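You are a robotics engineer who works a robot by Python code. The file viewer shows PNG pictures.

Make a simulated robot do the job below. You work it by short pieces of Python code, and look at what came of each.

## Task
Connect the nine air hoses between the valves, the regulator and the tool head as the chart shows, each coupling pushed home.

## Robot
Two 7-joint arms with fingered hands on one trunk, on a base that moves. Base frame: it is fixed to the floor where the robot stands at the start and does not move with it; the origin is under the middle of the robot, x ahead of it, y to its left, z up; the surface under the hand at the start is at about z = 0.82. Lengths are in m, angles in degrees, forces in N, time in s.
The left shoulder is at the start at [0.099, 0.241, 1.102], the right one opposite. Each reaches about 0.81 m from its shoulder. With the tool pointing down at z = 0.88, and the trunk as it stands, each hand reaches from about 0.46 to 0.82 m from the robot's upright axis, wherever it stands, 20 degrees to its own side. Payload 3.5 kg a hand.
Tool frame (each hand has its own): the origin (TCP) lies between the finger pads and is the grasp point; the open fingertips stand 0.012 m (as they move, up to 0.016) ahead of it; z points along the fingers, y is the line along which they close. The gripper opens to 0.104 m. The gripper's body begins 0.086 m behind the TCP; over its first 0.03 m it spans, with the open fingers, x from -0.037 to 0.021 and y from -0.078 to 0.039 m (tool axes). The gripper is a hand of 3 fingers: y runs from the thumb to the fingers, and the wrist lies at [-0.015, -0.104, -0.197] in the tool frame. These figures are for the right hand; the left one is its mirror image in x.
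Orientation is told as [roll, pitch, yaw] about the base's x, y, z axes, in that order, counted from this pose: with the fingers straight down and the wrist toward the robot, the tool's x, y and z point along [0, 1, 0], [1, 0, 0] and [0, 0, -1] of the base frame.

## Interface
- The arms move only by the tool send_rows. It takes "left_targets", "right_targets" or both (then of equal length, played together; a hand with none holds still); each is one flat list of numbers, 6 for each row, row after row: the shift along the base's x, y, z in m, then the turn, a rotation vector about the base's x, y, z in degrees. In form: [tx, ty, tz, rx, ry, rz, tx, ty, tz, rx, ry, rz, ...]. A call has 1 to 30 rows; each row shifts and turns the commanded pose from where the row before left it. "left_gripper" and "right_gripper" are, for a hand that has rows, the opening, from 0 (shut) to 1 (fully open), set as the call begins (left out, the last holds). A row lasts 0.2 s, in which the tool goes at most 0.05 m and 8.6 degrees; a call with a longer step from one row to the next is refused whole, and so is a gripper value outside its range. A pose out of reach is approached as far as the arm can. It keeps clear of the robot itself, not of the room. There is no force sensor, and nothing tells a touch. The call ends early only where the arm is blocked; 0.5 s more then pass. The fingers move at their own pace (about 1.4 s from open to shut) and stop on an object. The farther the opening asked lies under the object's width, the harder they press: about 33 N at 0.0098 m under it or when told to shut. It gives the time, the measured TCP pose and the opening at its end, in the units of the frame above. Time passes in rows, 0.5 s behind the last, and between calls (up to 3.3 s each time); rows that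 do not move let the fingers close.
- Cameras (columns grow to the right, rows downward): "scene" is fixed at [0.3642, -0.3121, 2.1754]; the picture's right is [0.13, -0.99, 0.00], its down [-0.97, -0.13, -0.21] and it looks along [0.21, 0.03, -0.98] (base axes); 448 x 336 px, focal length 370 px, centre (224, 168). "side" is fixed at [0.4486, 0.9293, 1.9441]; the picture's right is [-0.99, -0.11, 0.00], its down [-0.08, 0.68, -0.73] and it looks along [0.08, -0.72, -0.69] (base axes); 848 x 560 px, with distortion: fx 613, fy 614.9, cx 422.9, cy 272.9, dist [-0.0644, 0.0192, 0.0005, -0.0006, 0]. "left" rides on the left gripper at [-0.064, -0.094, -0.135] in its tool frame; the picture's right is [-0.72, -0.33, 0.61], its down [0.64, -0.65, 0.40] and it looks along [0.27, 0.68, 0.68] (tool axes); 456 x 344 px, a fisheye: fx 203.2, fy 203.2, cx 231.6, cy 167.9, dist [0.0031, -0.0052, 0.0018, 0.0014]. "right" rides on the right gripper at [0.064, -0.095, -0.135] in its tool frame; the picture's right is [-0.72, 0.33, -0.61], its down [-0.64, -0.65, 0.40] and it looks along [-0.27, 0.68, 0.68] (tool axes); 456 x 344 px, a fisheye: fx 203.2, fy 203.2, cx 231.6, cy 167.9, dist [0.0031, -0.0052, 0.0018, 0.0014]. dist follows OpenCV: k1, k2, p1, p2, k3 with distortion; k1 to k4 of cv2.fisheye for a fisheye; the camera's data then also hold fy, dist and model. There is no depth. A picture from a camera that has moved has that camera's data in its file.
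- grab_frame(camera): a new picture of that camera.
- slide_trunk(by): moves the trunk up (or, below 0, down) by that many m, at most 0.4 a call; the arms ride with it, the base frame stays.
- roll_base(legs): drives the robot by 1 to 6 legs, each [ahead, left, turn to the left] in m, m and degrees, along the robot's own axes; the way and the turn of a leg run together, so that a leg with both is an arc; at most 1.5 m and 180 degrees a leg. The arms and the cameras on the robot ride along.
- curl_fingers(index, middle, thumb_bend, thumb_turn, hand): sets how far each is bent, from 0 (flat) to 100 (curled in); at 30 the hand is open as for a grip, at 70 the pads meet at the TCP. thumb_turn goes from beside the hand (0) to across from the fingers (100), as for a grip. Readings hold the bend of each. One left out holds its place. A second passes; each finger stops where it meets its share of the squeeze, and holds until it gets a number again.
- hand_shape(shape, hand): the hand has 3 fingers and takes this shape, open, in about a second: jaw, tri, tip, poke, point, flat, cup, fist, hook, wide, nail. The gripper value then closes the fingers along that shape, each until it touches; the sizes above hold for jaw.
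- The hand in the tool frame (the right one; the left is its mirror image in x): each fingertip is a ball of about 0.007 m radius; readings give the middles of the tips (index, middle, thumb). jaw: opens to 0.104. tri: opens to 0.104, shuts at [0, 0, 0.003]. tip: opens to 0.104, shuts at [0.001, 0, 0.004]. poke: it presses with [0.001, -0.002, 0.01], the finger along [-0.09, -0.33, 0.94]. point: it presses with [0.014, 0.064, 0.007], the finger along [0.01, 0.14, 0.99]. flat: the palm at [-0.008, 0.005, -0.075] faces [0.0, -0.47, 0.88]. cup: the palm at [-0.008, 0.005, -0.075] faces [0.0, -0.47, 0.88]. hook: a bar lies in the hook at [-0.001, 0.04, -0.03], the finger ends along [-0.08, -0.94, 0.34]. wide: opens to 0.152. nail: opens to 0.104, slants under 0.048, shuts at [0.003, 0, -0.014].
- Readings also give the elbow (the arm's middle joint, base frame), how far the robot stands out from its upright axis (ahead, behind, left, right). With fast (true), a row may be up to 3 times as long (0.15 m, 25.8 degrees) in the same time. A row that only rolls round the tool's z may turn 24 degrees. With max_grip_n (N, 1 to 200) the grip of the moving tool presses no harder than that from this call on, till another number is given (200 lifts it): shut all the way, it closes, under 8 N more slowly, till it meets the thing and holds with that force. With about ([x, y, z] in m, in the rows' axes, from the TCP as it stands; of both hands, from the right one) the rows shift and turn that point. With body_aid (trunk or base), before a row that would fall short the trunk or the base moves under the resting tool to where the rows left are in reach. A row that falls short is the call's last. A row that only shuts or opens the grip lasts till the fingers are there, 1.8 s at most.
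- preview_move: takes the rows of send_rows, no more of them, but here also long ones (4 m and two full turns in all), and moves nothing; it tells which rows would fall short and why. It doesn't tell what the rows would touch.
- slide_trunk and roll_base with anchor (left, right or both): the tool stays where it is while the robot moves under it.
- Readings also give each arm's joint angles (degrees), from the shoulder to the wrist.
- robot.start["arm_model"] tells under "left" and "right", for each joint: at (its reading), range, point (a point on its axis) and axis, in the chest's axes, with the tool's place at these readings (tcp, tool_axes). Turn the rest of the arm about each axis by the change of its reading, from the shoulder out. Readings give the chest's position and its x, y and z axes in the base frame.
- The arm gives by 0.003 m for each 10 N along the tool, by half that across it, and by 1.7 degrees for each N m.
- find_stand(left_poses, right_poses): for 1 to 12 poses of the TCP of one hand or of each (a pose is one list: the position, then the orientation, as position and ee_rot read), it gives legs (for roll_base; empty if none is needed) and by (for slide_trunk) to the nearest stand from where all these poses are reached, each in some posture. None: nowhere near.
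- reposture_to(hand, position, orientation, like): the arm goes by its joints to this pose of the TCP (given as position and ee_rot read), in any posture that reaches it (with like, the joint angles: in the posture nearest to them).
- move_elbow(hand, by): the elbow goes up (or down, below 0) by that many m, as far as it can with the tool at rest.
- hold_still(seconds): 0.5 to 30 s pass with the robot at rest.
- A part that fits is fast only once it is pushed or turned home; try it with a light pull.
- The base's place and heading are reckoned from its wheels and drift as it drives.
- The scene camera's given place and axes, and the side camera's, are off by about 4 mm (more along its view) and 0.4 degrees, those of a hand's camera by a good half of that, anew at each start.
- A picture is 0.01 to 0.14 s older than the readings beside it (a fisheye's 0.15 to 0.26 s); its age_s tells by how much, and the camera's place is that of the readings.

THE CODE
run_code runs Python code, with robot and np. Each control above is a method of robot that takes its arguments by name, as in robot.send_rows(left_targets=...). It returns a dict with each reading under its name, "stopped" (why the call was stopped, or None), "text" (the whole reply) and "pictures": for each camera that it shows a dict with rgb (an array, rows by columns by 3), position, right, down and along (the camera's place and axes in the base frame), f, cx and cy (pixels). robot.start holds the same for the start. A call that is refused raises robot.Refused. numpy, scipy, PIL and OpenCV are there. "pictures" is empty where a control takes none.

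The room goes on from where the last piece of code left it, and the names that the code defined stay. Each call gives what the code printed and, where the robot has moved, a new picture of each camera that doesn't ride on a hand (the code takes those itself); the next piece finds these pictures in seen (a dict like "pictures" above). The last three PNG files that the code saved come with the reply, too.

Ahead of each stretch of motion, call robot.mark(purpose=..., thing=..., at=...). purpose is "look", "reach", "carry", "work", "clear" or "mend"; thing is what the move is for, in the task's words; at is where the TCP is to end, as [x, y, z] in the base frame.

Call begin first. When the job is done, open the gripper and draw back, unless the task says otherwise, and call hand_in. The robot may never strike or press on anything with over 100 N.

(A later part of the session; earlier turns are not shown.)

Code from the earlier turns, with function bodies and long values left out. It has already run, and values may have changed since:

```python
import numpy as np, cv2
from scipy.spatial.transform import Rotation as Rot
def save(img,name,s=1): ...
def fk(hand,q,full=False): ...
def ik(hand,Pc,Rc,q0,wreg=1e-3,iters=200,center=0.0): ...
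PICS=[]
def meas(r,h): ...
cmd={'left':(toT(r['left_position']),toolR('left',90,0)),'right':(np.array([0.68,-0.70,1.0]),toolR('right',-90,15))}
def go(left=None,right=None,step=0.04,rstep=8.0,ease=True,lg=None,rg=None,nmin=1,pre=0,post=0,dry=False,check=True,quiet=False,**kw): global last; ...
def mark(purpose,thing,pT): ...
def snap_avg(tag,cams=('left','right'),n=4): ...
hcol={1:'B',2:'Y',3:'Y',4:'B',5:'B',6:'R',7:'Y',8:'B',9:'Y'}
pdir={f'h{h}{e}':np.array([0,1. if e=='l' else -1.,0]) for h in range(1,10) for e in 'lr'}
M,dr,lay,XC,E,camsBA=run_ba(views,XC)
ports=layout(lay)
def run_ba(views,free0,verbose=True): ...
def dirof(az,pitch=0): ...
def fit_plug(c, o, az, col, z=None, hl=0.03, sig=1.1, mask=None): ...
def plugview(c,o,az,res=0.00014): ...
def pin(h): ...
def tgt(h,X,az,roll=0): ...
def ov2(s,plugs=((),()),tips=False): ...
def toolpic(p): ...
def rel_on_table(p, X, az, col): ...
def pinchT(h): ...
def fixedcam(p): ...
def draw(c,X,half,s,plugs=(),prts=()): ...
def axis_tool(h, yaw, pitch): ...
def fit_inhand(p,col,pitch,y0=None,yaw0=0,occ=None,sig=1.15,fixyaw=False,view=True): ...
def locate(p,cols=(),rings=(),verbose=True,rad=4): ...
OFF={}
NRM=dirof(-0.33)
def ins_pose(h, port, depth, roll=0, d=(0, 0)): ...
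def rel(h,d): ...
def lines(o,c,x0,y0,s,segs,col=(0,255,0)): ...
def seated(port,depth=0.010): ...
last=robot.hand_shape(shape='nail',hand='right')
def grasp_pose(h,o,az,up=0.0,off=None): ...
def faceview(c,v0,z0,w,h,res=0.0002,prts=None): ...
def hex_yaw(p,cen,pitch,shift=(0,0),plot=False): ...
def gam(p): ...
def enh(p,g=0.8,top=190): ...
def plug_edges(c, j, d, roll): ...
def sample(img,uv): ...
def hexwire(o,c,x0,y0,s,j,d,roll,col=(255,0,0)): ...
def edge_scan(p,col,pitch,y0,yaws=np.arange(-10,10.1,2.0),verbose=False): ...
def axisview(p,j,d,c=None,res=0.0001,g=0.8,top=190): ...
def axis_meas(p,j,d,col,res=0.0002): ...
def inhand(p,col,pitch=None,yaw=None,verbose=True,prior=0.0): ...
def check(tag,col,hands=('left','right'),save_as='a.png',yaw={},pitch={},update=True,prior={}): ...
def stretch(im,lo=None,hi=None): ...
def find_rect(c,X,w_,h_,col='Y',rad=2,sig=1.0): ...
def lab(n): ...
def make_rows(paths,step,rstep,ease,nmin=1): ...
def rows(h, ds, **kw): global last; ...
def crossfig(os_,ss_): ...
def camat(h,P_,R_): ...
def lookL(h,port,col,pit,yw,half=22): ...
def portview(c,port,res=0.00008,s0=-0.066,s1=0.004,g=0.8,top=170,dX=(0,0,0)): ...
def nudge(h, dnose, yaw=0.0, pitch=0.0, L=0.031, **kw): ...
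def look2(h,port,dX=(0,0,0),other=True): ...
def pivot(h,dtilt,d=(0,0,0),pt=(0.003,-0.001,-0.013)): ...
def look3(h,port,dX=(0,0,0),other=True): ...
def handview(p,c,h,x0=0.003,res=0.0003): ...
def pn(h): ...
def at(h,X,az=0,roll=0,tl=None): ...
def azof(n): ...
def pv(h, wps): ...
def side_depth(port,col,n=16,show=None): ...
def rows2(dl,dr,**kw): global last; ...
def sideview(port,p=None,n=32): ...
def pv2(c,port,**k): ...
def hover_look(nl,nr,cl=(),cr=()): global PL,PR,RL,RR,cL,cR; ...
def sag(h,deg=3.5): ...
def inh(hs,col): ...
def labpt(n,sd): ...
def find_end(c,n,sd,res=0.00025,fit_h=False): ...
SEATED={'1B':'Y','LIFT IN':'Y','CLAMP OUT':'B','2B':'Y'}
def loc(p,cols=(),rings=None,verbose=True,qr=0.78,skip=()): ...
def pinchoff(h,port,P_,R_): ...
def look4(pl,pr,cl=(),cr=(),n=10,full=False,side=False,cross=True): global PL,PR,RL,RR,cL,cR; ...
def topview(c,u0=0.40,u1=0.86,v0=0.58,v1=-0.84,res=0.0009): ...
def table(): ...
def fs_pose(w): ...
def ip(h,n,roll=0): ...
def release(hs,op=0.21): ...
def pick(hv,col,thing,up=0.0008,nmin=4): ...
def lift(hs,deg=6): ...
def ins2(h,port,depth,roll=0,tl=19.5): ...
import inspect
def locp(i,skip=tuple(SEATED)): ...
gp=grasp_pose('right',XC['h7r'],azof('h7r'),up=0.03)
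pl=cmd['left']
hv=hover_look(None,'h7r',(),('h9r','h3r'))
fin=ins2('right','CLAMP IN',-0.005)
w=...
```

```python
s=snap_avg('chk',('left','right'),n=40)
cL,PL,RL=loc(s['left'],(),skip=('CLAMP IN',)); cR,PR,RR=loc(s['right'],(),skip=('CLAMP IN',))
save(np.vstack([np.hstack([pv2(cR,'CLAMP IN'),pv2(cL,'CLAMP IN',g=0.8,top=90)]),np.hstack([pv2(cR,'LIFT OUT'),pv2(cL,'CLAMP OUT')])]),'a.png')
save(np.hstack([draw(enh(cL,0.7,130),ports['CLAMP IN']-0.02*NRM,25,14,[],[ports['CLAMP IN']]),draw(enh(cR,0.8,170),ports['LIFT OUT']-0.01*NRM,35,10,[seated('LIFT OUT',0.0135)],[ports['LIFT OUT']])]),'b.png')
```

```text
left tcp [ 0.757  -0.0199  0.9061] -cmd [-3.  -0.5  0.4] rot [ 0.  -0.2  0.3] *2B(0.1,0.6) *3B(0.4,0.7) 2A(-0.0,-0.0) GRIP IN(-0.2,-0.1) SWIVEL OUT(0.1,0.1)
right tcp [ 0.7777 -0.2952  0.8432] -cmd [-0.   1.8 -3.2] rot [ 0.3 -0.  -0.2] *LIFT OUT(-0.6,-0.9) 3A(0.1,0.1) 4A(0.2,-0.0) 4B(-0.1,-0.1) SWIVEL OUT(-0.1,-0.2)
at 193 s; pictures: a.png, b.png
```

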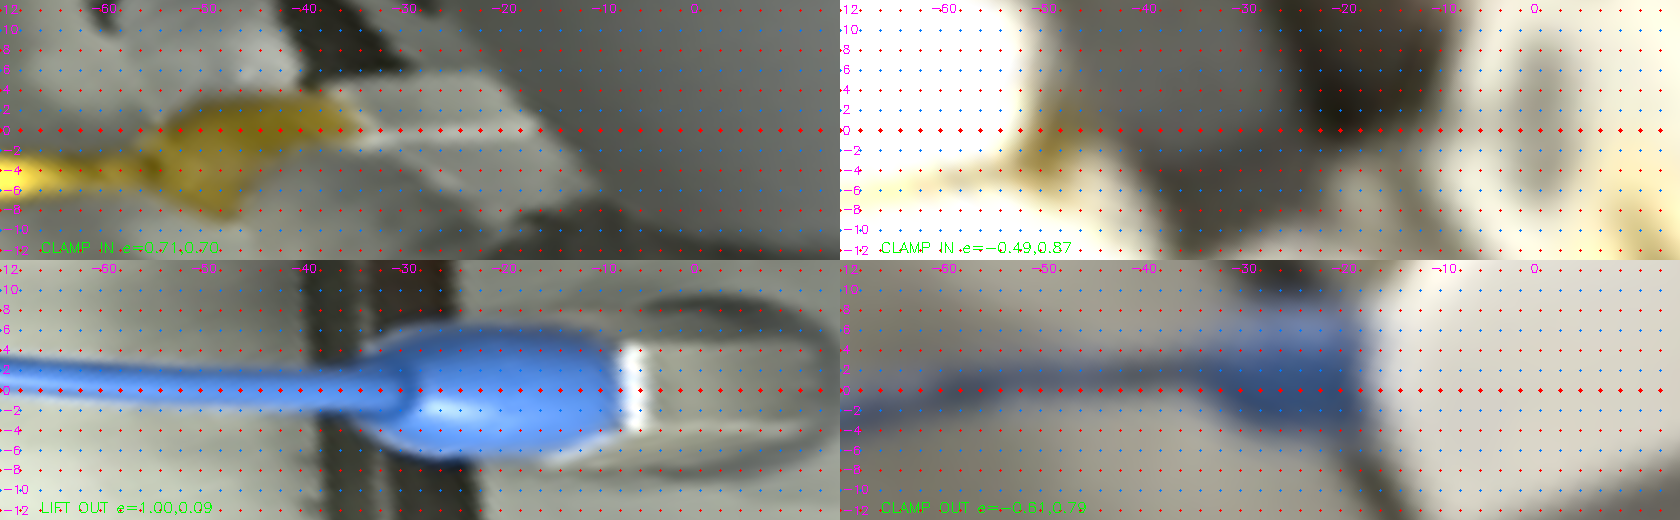

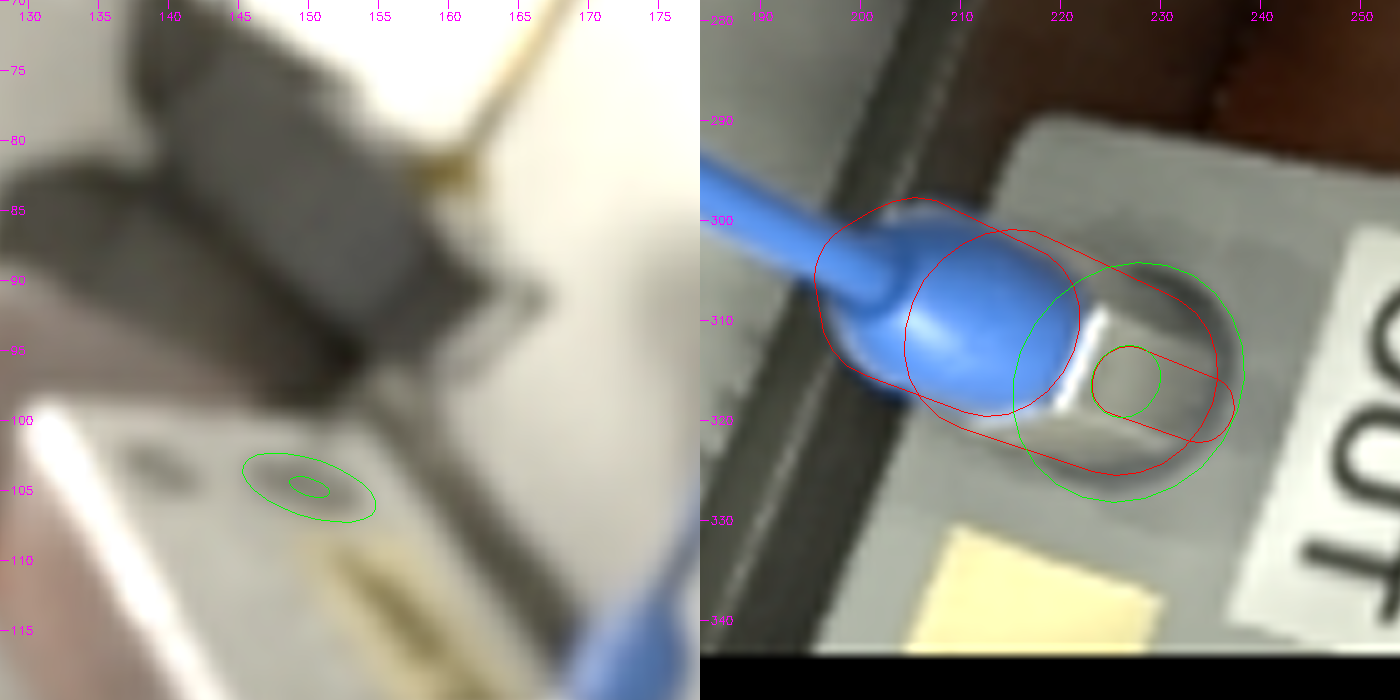

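```python
print(XC['h8l'],azof('h8l'),XC['h8r'],azof('h8r'))
gl=grasp_pose('left',XC['h8l'],azof('h8l'),up=0.03)
wl=[at('left',(0.69,0.03,0.95),15,-14,tl=20),at('left',(0.60,0.20,0.93),50,-6),at('left',(0.51,0.35,0.885),80),gl]
print(pv('left',wl+[grasp_pose('left',XC['h8l'],azof('h8l'),up=0.0)]))
print(pv('right',[at('right',(0.72,-0.30,0.90),0),at('right',(0.60,-0.32,0.90),-45),grasp_pose('right',XC['h8r'],azof('h8r'),up=0.03),grasp_pose('right',XC['h8r'],azof('h8r'),up=0.0)]))
```

```text
[0.4657 0.3967 0.8258] 91.84259639044828 [ 0.4877 -0.3153  0.8258] -88.15740360955174
every row is in reach
left fingertips at the last pose, as now bent (base frame): [[0.565, 0.268, 0.827], [0.544, 0.27, 0.862], [0.53, 0.274, 0.828]]
right hand would fall short: row 3, 4 (row 3: joint 4 at its end (1 is at the shoulder); short by 0.092 m and 31.0 degrees; the last pose is in reach with the trunk moved by 0.05 m; with body_aid the robot looks for a place from which the rows are in reach)
right fingertips at the last pose, as now bent (base frame): [[0.402, -0.429, 0.824], [0.391, -0.421, 0.87], [0.38, -0.424, 0.826]]
at 193 s; pictures: scene, side
```

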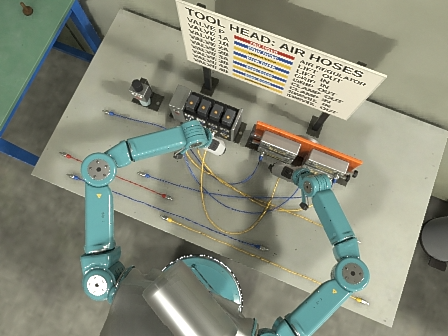

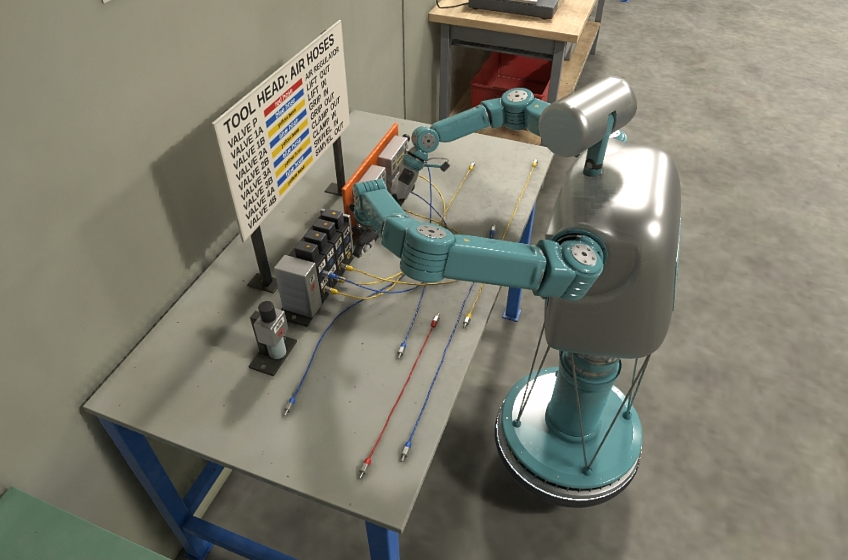

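```python
mark('reach','blue hose plug for 2A',gl[0])
go(left=wl,right=rel('right',[2,-1.6,1.6]),lg=0.22)
s=snap_avg('chk',('right',),n=10); cR,PR,RR=loc(s['right'],(),skip=('CLAMP IN',)); pinchoff('right','CLAMP IN',PR,RR)
save(np.hstack([pv2(cR,'CLAMP IN'),sideview('CLAMP IN',n=48)]),'a.png')
```

```text
t=196.7 n=16 left pos [0.4633 0.406  0.8427] err_mm [-2.1 -0.5 -0.9] rot_err [ 0.  -0.1  0.1] gap 0.0228 bend [72.0, 93.0, 50.0, 100.0] q [132, 132, -118, 128, 50, -61, -2]
t=196.7 n=16 right pos [ 0.7791 -0.2975  0.849 ] err_mm [-0.7  1.1  1. ] rot_err [ 0.2 -0.1 -0.3] gap 0.0071 bend [75.0, 99.0, 50.0, 100.0] q [101, 35, -100, 76, 114, -42, -64]
right tcp [ 0.7796 -0.2971  0.8464] -cmd [-0.1  1.5 -1.6] rot [ 0.2 -0.1 -0.3] *LIFT OUT(-0.3,-0.9) 3A(-0.0,0.1) 4A(0.1,-0.0) 4B(0.0,0.1) SWIVEL OUT(-0.1,-0.1)
   right pinch-port u -37.8 v -0.2 z -0.3
at 197 s; pictures: scene, side, a.png
```

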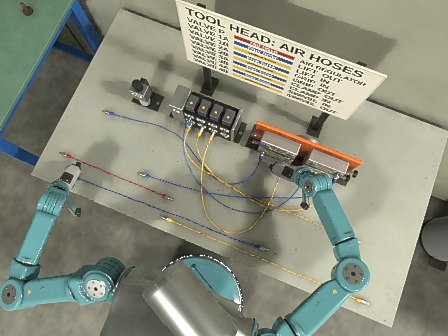

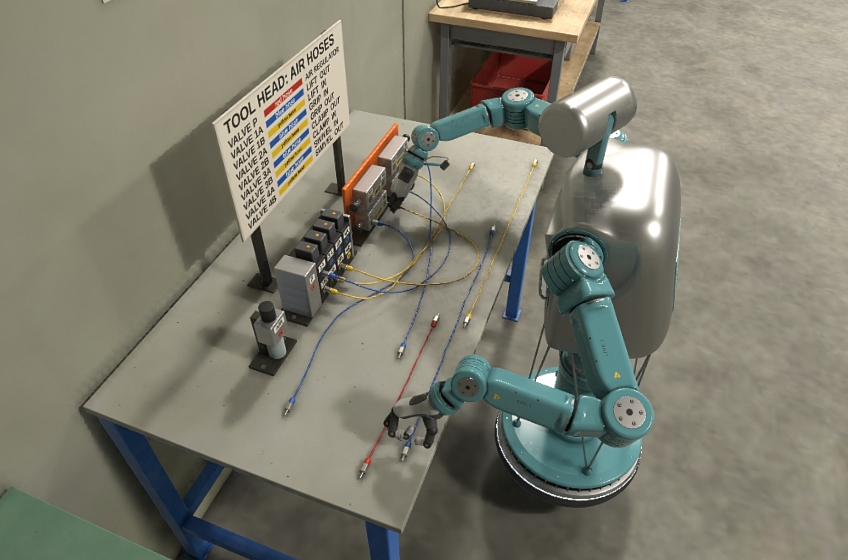

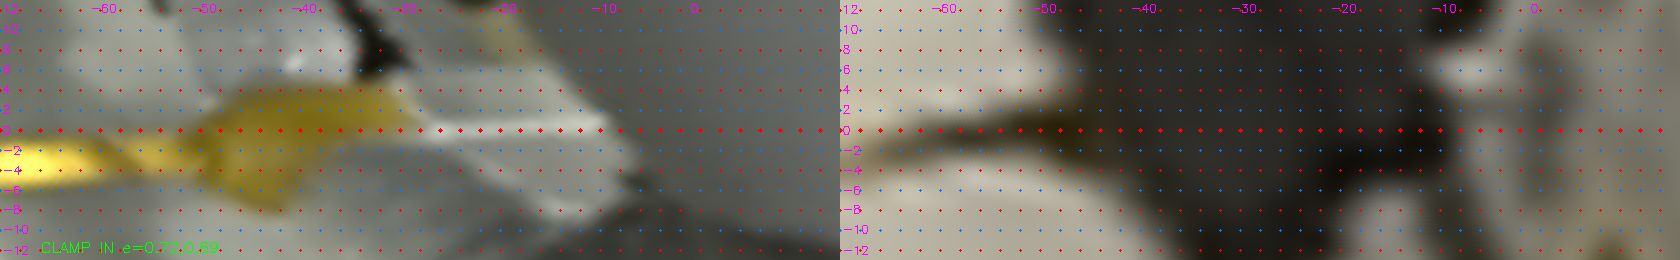

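```python
p=snap_avg('side',('side',),n=64)['side']; cD=fixedcam(p)
p0=[q for q in PICS if q['name']=='side' and 185<q['read']['time_s']<186][-1]
ims=[draw(enh(cD,0.7,200),ports['CLAMP IN']-0.02*NRM,18,20,[],[ports['CLAMP IN']]),draw(enh(fixedcam(p0),0.7,200),ports['CLAMP IN']-0.02*NRM,18,20,[],[ports['CLAMP IN']])]
save(np.hstack(ims),'b.png')
p1=snap_avg('scene',('scene',),n=48)['scene']
save(np.hstack([sideview('CLAMP IN',p),pv2(fixedcam(p1),'CLAMP IN')]),'a.png')
```

```text
at 197 s; pictures: b.png, a.png
```

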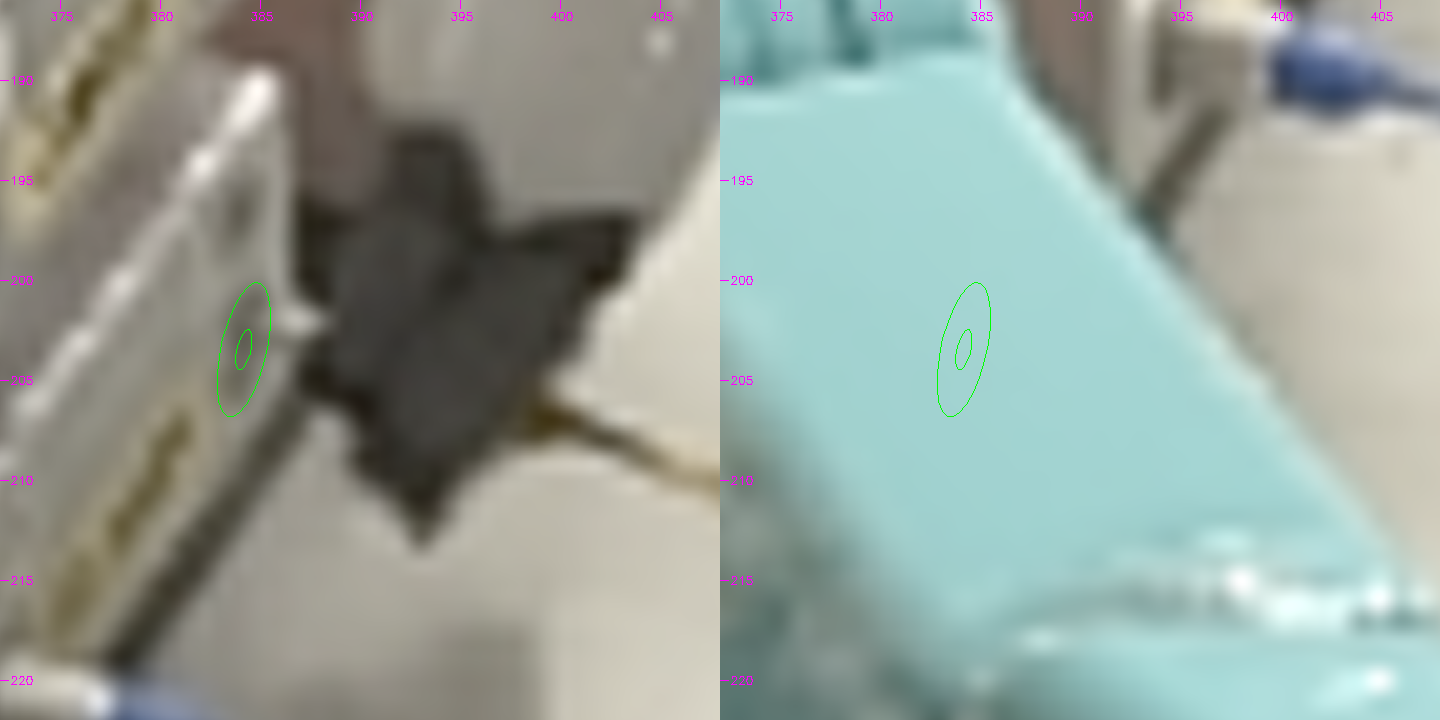

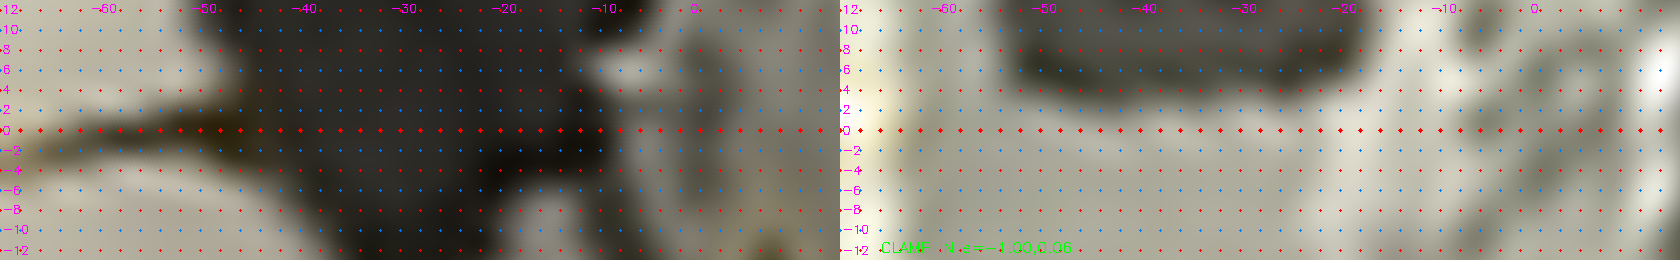

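```python
def lookR(port,n=48):
    global cR,PR,RR
    s=snap_avg('chk',('right',),n=10); cR,PR,RR=loc(s['right'],(),skip=(port,)); pinchoff('right',port,PR,RR)
    save(np.hstack([pv2(cR,port),sideview(port,n=n)]),'a.png')
mark('work','hose plug into CLAMP IN',cmd['right'][0]+[0.008,0.002,-0.002])
rows2(None,[[0.3,1.2,-1.1],[0.3,1.0,-1.0],[0,0,0]],max_grip_n=10)
lookR('CLAMP IN')
```

```text
t=197.4 n=3 right pos [ 0.779  -0.2944  0.8454] err_mm [-1.3  2.  -0.5] rot_err [ 0.1 -0.1 -0.3] gap 0.0071 bend [75.0, 99.0, 50.0, 100.0] q [101, 34, -100, 76, 114, -42, -65]
right tcp [ 0.7799 -0.2949  0.8439] -cmd [-0.4  1.4 -2. ] rot [ 0.2 -0.1 -0.4] *LIFT OUT(-0.1,-0.6) 2A(-0.2,-0.0) 3A(0.0,-0.0) 4A(-0.1,0.0) 4B(0.0,0.0) P(0.4,0.2) SWIVEL OUT(-0.1,-0.0)
   right pinch-port u -37.5 v 2.0 z -2.8
at 197 s; pictures: scene, side, a.png
```

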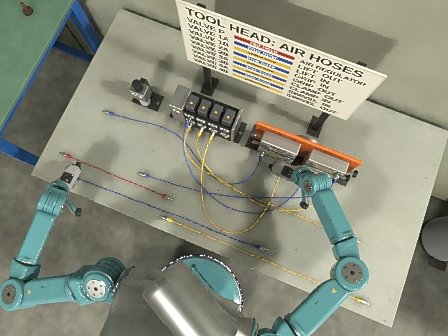

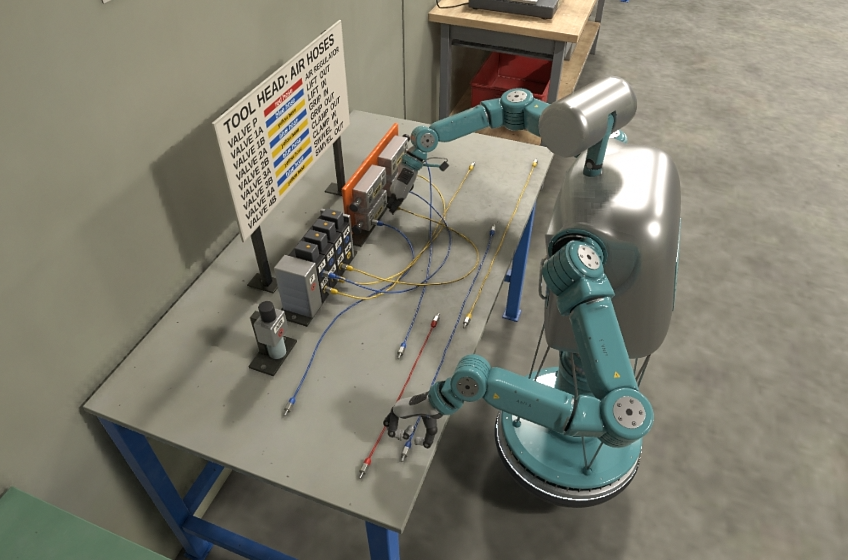

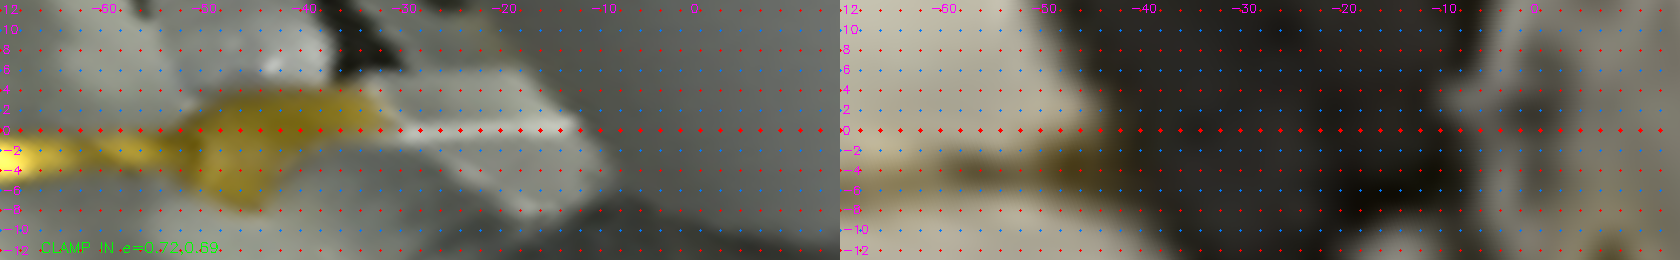

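```python
rows2(None,[[2,0.4,-0.2],[2.3,0,0],[2.2,0,0],[0,0,0]],max_grip_n=10)
lookR('CLAMP IN')
```

```text
t=198.5 n=4 right pos [ 0.7843 -0.2946  0.8458] err_mm [-2.5  1.4  0.1] rot_err [ 0.2 -0.  -0.2] gap 0.007 bend [74.0, 99.0, 50.0, 100.0] q [100, 33, -99, 74, 114, -43, -66]
right tcp [ 0.7856 -0.2934  0.8433] -cmd [-1.2  2.6 -2.4] rot [ 0.2 -0.  -0.2] 3A(0.0,0.0) 4A(0.0,-0.0) 4B(0.0,0.1) SWIVEL OUT(-0.2,-0.3)
   right pinch-port u -31.8 v 3.5 z -3.4
at 198 s; pictures: scene, side, a.png
```

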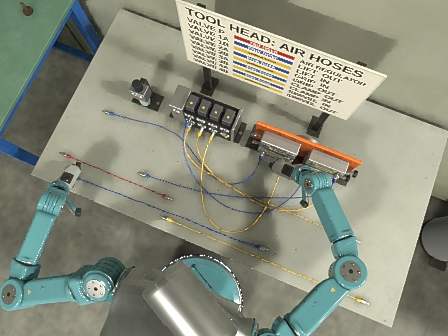

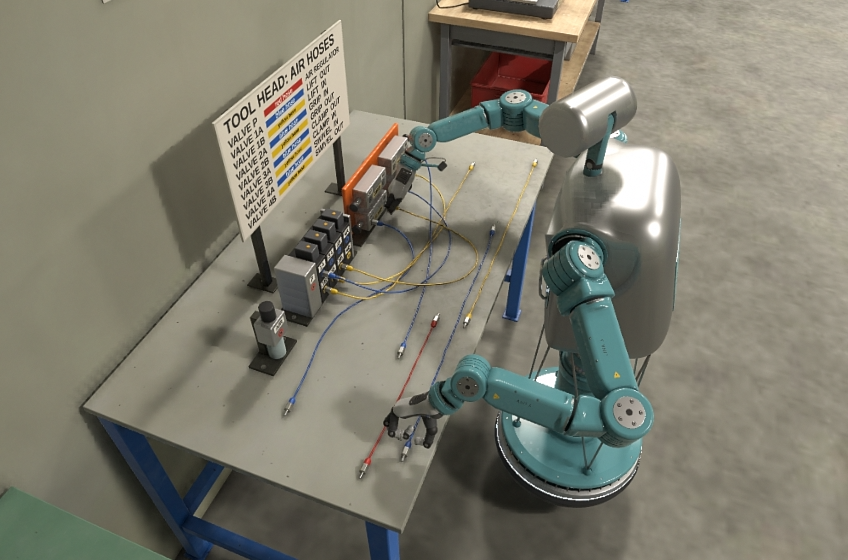

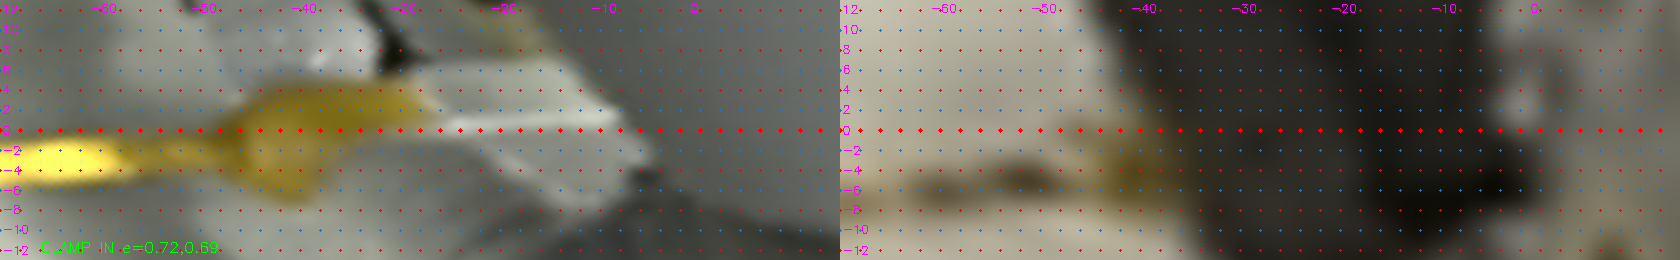

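```python
rows2(None,[[0.8,-0.9,1.3],[1,-0.9,1.3],[1.2,-0.7,1.0],[0,0,0]],max_grip_n=10)
lookR('CLAMP IN',24)
```

```text
t=199.3 n=4 right pos [ 0.7865 -0.295   0.849 ] err_mm [-3.4  3.5 -0.3] rot_err [0.1 0.2 0.2] gap 0.0067 bend [74.0, 100.0, 50.0, 100.0] q [100, 33, -99, 73, 115, -44, -67]
right tcp [ 0.7868 -0.295   0.8453] -cmd [-3.1  3.5 -4. ] rot [0.1 0.2 0.1] *LIFT OUT(-0.8,-1.2) 3A(-0.0,0.1) 4A(0.1,0.0) 4B(0.0,0.1) SWIVEL OUT(-0.1,-0.1)
   right pinch-port u -30.6 v 1.9 z -1.4
at 199 s; pictures: scene, side, a.png
```

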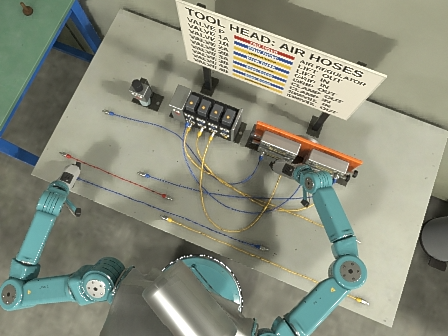

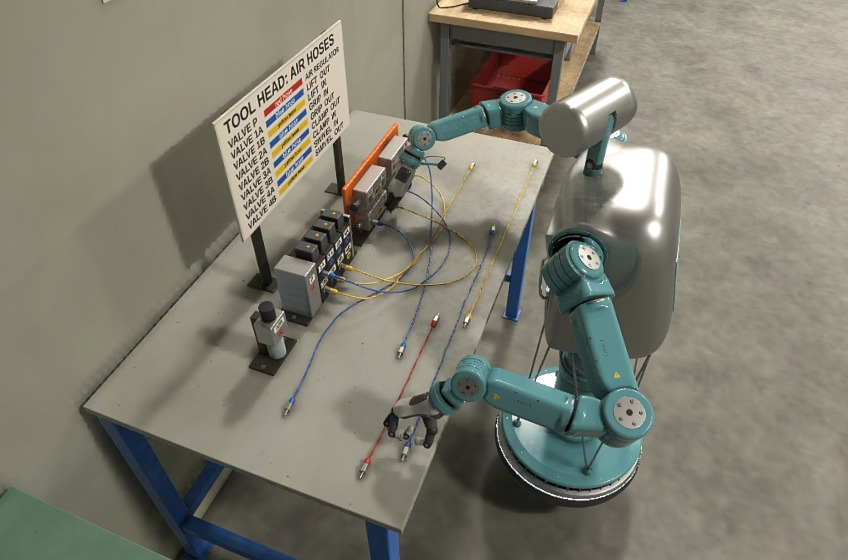

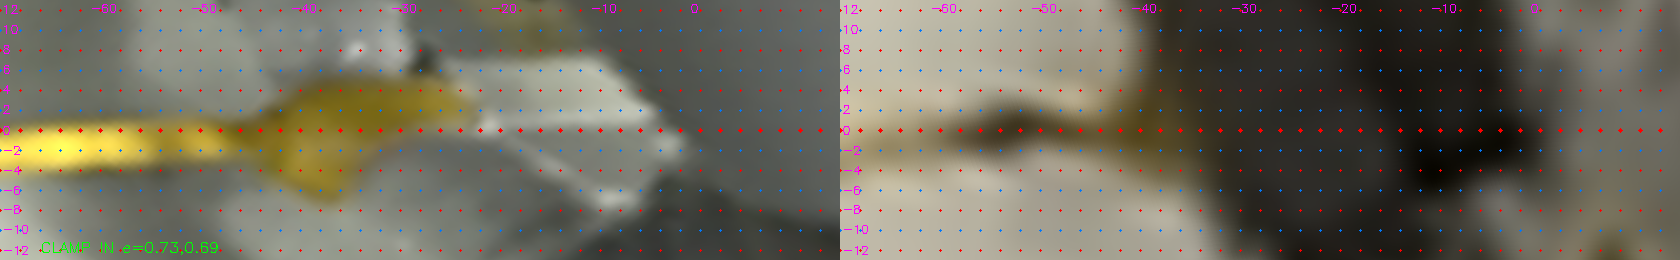

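```python
rows2(None,[[2,0,0.4],[3,-0.3,0.3],[3,-0.4,0],[3,-0.4,0],[2.5,-0.3,0],[0,0,0]],max_grip_n=24)
lookR('CLAMP IN',24)
```

```text
t=200.7 n=6 right pos [ 0.795 -0.295  0.848] err_mm [-8.4  4.9 -2. ] rot_err [0.1 0.4 0.5] gap 0.0058 bend [75.0, 100.0, 50.0, 100.0] q [100, 31, -97, 68, 116, -46, -70]
right tcp [ 0.7955 -0.2946  0.8465] -cmd [-7.8  5.2 -3.5] rot [0.1 0.4 0.3] *CLAMP OUT(-0.2,-0.2) *LIFT OUT(-0.4,-0.7) 2A(0.0,0.1) 3A(0.0,0.0) 4A(0.0,-0.1) 4B(0.0,0.1) SWIVEL OUT(-0.0,-0.1)
   right pinch-port u -21.8 v 2.2 z -0.1
at 201 s; pictures: scene, side, a.png
```

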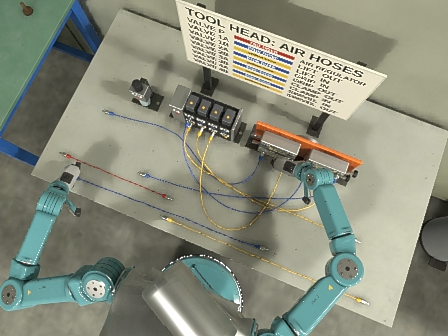

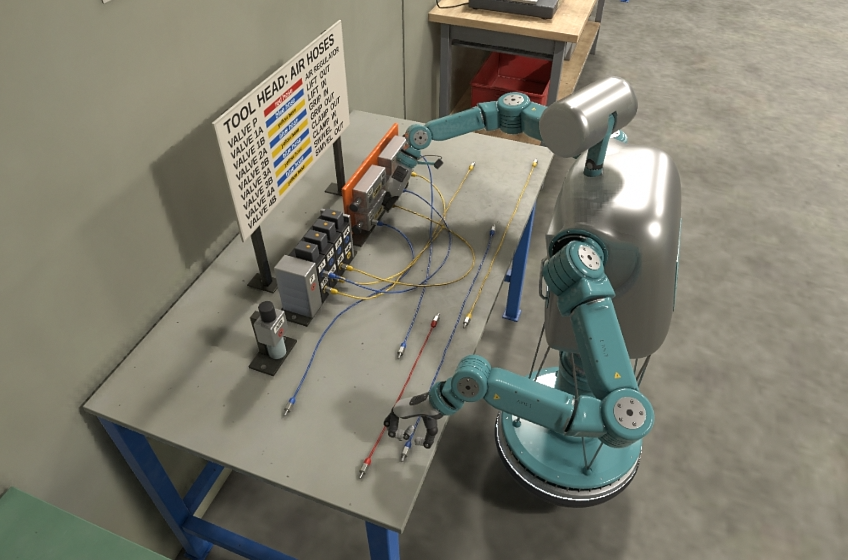

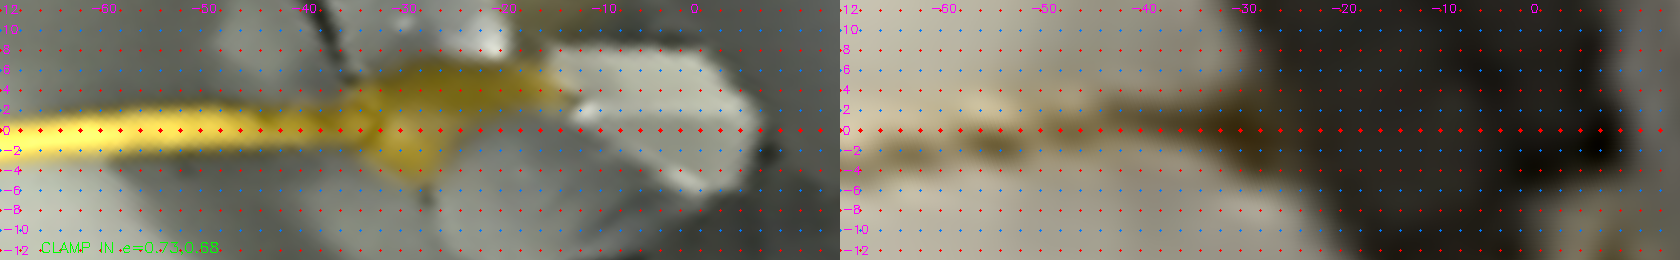

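```python
rows2(None,[[-4,1.2,-0.4],[-4,1.2,-0.4],[-3,0.6,0],[0,0,0]],max_grip_n=12)
lookR('CLAMP IN',24)
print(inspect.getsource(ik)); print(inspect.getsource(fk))
print(last['chest position'],last['chest axes'],last['trunk travel left (down, up)'])
```

```text
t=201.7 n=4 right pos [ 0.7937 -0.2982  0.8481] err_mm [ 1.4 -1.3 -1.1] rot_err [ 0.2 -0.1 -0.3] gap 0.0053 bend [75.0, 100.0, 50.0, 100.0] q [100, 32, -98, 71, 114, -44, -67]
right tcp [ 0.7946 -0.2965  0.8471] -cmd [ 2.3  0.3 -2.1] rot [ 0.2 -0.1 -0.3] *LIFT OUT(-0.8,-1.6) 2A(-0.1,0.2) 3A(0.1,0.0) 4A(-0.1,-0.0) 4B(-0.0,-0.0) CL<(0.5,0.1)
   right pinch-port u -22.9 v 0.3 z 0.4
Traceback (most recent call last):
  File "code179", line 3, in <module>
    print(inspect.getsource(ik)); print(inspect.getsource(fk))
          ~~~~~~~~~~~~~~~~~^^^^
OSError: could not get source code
at 202 s; pictures: scene, side, a.png
```

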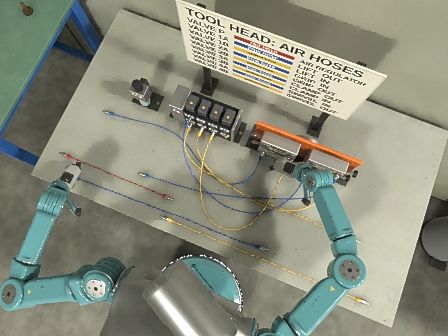

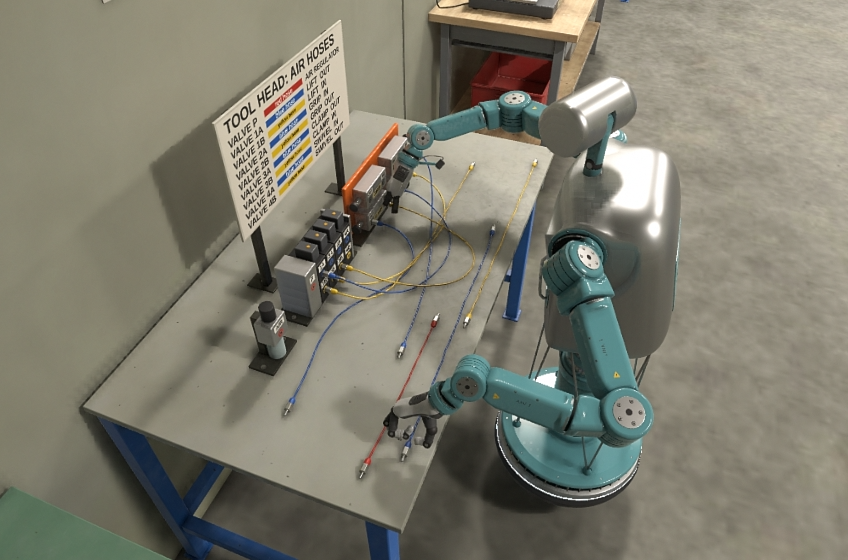

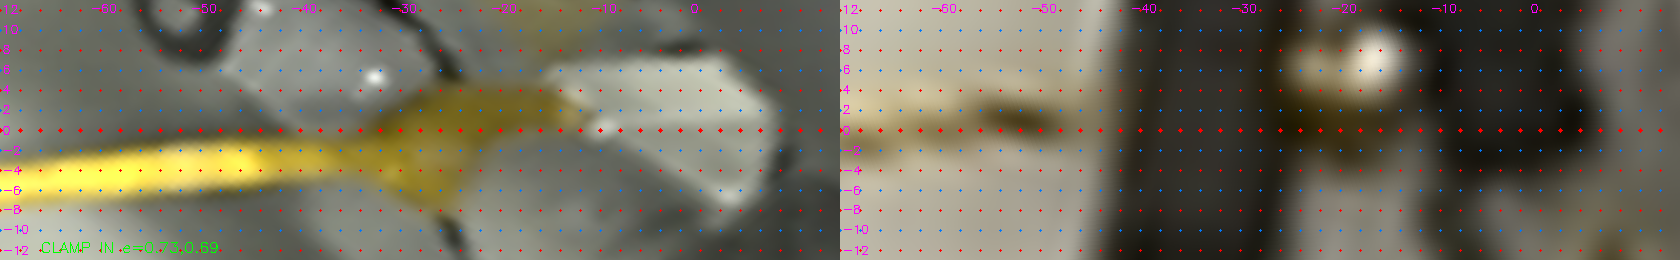

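```python
SEATED['CLAMP IN']='Y'
release(['right'],0.22)
import re
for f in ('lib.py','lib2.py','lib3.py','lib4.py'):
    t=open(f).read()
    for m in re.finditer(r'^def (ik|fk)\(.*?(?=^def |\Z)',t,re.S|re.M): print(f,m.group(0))
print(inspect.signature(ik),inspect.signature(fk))
print(last['chest position'],last['chest axes'],last['trunk travel left (down, up)'])
lookR('CLAMP IN',16)
```

```text
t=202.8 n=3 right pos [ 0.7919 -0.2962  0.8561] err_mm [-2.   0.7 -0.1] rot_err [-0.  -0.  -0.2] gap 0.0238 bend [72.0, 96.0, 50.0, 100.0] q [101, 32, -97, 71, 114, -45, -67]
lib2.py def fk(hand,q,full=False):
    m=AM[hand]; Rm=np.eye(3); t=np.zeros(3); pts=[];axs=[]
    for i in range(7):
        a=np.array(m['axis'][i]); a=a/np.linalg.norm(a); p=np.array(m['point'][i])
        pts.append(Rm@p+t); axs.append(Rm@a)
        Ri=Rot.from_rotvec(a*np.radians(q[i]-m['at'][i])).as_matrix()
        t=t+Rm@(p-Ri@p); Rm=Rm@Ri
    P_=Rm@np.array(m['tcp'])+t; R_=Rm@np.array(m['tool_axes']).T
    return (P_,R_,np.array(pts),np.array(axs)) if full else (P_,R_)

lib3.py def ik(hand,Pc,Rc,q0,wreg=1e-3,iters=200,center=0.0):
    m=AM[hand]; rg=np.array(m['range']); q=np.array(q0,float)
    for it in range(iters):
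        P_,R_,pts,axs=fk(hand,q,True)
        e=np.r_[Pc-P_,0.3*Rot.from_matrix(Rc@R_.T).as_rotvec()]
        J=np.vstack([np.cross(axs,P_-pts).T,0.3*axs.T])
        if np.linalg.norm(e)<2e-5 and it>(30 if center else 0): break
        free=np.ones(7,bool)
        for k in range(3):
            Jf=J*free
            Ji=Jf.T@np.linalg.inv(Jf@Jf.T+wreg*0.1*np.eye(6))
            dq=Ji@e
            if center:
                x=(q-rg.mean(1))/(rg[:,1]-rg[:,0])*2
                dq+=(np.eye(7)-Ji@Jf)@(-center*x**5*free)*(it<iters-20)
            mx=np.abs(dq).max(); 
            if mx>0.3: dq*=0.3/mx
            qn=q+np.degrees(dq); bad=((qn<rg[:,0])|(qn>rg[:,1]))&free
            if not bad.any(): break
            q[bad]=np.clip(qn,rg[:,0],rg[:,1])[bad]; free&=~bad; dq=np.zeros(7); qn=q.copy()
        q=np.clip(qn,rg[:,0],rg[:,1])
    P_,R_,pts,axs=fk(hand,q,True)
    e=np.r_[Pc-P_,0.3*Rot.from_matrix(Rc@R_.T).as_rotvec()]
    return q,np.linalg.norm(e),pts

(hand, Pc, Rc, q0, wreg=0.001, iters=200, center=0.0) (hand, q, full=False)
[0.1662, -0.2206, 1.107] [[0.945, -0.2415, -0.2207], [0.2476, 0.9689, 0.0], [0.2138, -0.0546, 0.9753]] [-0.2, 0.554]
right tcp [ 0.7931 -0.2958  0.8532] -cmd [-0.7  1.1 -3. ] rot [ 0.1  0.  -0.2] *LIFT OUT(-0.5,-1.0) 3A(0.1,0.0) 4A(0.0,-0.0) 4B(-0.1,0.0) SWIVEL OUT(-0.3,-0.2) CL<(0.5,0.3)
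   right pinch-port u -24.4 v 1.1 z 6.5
at 203 s; pictures: scene, side, a.png
```

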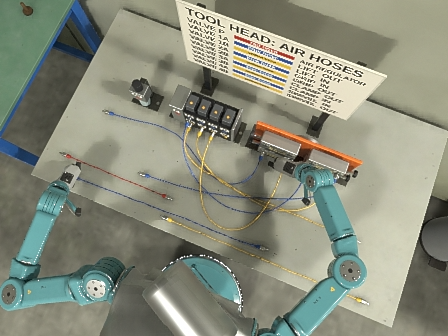

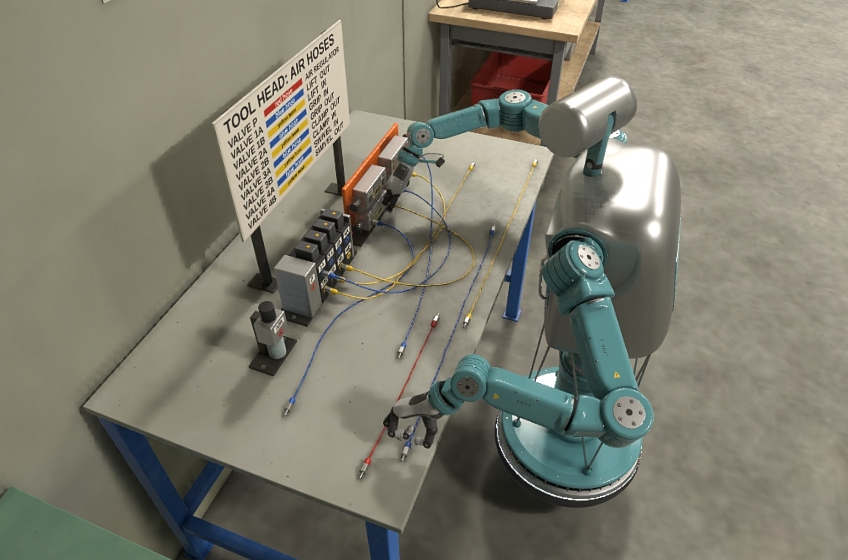

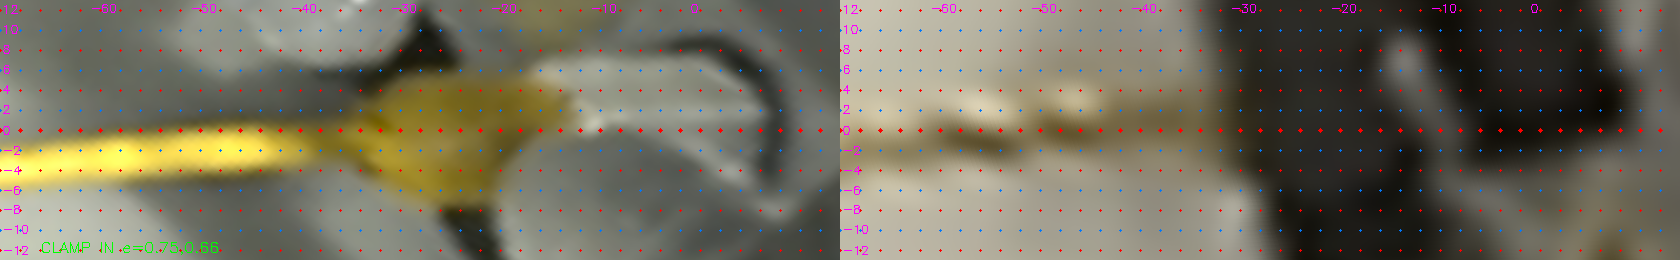

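```python
def resync(hs=('left','right')):
    for h in hs:
        P_,R_=meas(last,h); d=P_-cmd[h][0]; a=np.degrees(Rot.from_matrix(R_@cmd[h][1].T).as_rotvec())
        print(h,'shift',(d*1000).round(1),'rot',a.round(1),last[h+'_joint angles'])
        cmd[h]=(P_+[0.0012,0,-0.0005],R_ if np.linalg.norm(a)>0.7 else cmd[h][1])
    print(last['chest position'],last['chest axes'],last['trunk travel left (down, up)'],last['stopped'])
mark('clear','hose plug pushed home',cmd['right'][0]+[-0.03,0,0.08])
rows2(None,[[-6,0,8],[-12,0,8],[-12,0,4]])
last=robot.slide_trunk(by=0.06,anchor='left'); print(last['text'][:600])
resync()
```

```text
t=203.8 n=3 right pos [ 0.7615 -0.2971  0.8757] err_mm [-2.3 -0.2 -0.5] rot_err [ 0.1 -0.1 -0.2] gap 0.0229 bend [72.0, 93.0, 50.0, 100.0] q [105, 37, -101, 83, 112, -43, -59]
time_s: 205.5
left_position: [0.5511, 0.2783, 0.8428]
left_ee_rot: [23.1, 0.0, -12.4]
left_finger_gap: 0.0228
left_shape: nail
left_bend: [72.0, 93.0, 50.0, 100.0]
left_fingertips: [[-0.0018, 0.0193, -0.0137], [0.0087, -0.0041, -0.0465], [-0.0033, -0.0189, -0.0155]]
left_joint angles: [136.5, 130.3, -133.7, 121.0, 39.7, -54.5, 1.2]
left_elbow: [0.1579, 0.2842, 1.0394]
right_position: [0.6648, -0.4757, 0.935]
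right_ee_rot: [-19.5, -0.2, 73.8]
right_finger_gap: 0.0229
right_shape: nail
right_bend: [72.0, 93.0, 50.0, 100.0]
right_fingertips: [[0.0014, 0.0191, -0.0142], [-0.0086, -0.0029, -0.0479]
left shift [-0.2 -0.6 -0.8] rot [0.1 0.  0.1] [136.5, 130.3, -133.7, 121.0, 39.7, -54.5, 1.2]
right shift [-2.1  0.2 58.8] rot [ 0.2 -0.  -0.1] [75.8, 29.3, -56.2, 75.2, 83.5, -67.8, -59.7]
[0.1449, -0.2157, 1.1666] [[0.9562, -0.2443, -0.1613], [0.2476, 0.9689, 0.0], [0.1563, -0.04, 0.9869]] [-0.26, 0.494] None
at 206 s; pictures: scene, side
```

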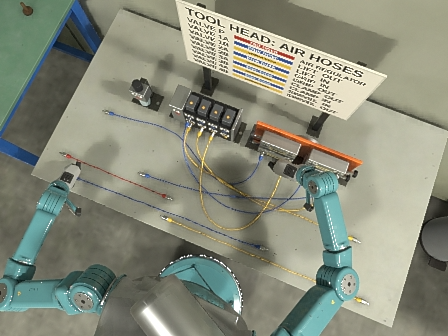

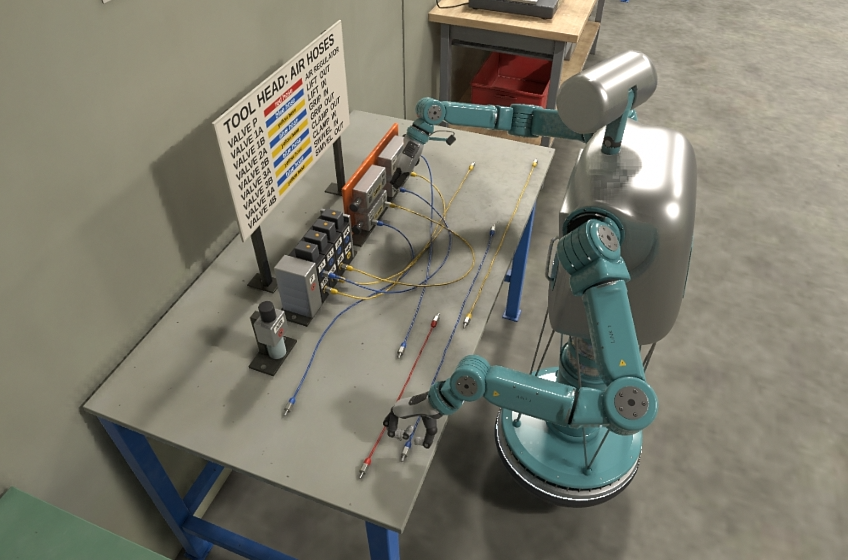

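```python
side_depth('CLAMP IN','Y')
st=table()
cS=fixedcam(st['side']); cT=fixedcam(st['scene'])
def refit(n,g=None,az=None,cams='ST'):
    g=XC[n][:2] if g is None else g; az=azof(n) if az is None else az
    r=[fit_plug(c_,np.r_[g,XC[n][2]],az,hcol[int(n[1])]) for k,c_ in(('S',cS),('T',cT)) if k in cams]
    print(n,XC[n],[(a[0].round(4),round(a[1],1),round(a[2],2)) for a in r]); r=[a for a in r if a[2]>0.93]
    if r: XC[n]=np.mean([a[0] for a in r],0); pdir[n]=dirof(np.mean([a[1] for a in r]))
for n in('h8r','h8l','h9l','h9r'): refit(n)
gr=grasp_pose('right',XC['h8r'],azof('h8r'),up=0.03)
wr=[at('right',(0.68,-0.31,0.93),-20,tl=21),at('right',(0.57,-0.32,0.895),-60),gr]
g0=grasp_pose('right',XC['h8r'],azof('h8r'),up=0.0)
print(pv('right',wr+[g0]))
back=[at('right',(0.50,-0.315,0.86),-85),at('right',(0.58,-0.32,0.90),-55),at('right',(0.70,-0.305,0.935),-15,tl=20),ip('right','GRIP IN')]
print(pv('right',wr+[g0]+back))
l0=grasp_pose('left',XC['h8l'],azof('h8l'),up=0.0)
print(pv('left',[l0,at('left',(0.49,0.36,0.875),85),at('left',(0.60,0.20,0.93),50,-6),at('left',(0.70,0.06,0.945),15,-16,tl=20),ip('left','2A',-22)]))
```

```text
CLAMP IN side depth 12.8 res 0.40 q 0.82
h8r [ 0.4877 -0.3153  0.8258] [(array([ 0.4875, -0.3162,  0.8258]), np.float64(-84.9), np.float64(0.96)), (array([ 0.4881, -0.3167,  0.8258]), np.float64(-82.4), np.float64(0.99))]
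h8l [0.4657 0.3967 0.8258] [(array([0.4663, 0.397 , 0.8258]), np.float64(91.1), np.float64(0.97)), (array([0.4668, 0.386 , 0.8258]), np.float64(91.3), np.float64(0.96))]
h9l [0.4551 0.0123 0.8257] [(array([0.4553, 0.013 , 0.8257]), np.float64(89.5), np.float64(0.98)), (array([0.4553, 0.0113, 0.8257]), np.float64(90.0), np.float64(0.96))]
h9r [ 0.4516 -0.7008  0.8258] [(array([ 0.4514, -0.7013,  0.8258]), np.float64(-90.5), np.float64(0.97)), (array([ 0.4513, -0.7003,  0.8258]), np.float64(-88.1), np.float64(0.91))]
every row is in reach
right fingertips at the last pose, as now bent (base frame): [[0.412, -0.431, 0.827], [0.389, -0.426, 0.863], [0.374, -0.426, 0.828]]
every row is in reach
right fingertips at the last pose, as now bent (base frame): [[0.701, -0.465, 0.938], [0.695, -0.487, 0.974], [0.692, -0.502, 0.939]]
every row is in reach
left fingertips at the last pose, as now bent (base frame): [[0.774, -0.183, 0.908], [0.775, -0.175, 0.949], [0.781, -0.149, 0.923]]
at 206 s; pictures: scene, side, c.png
```

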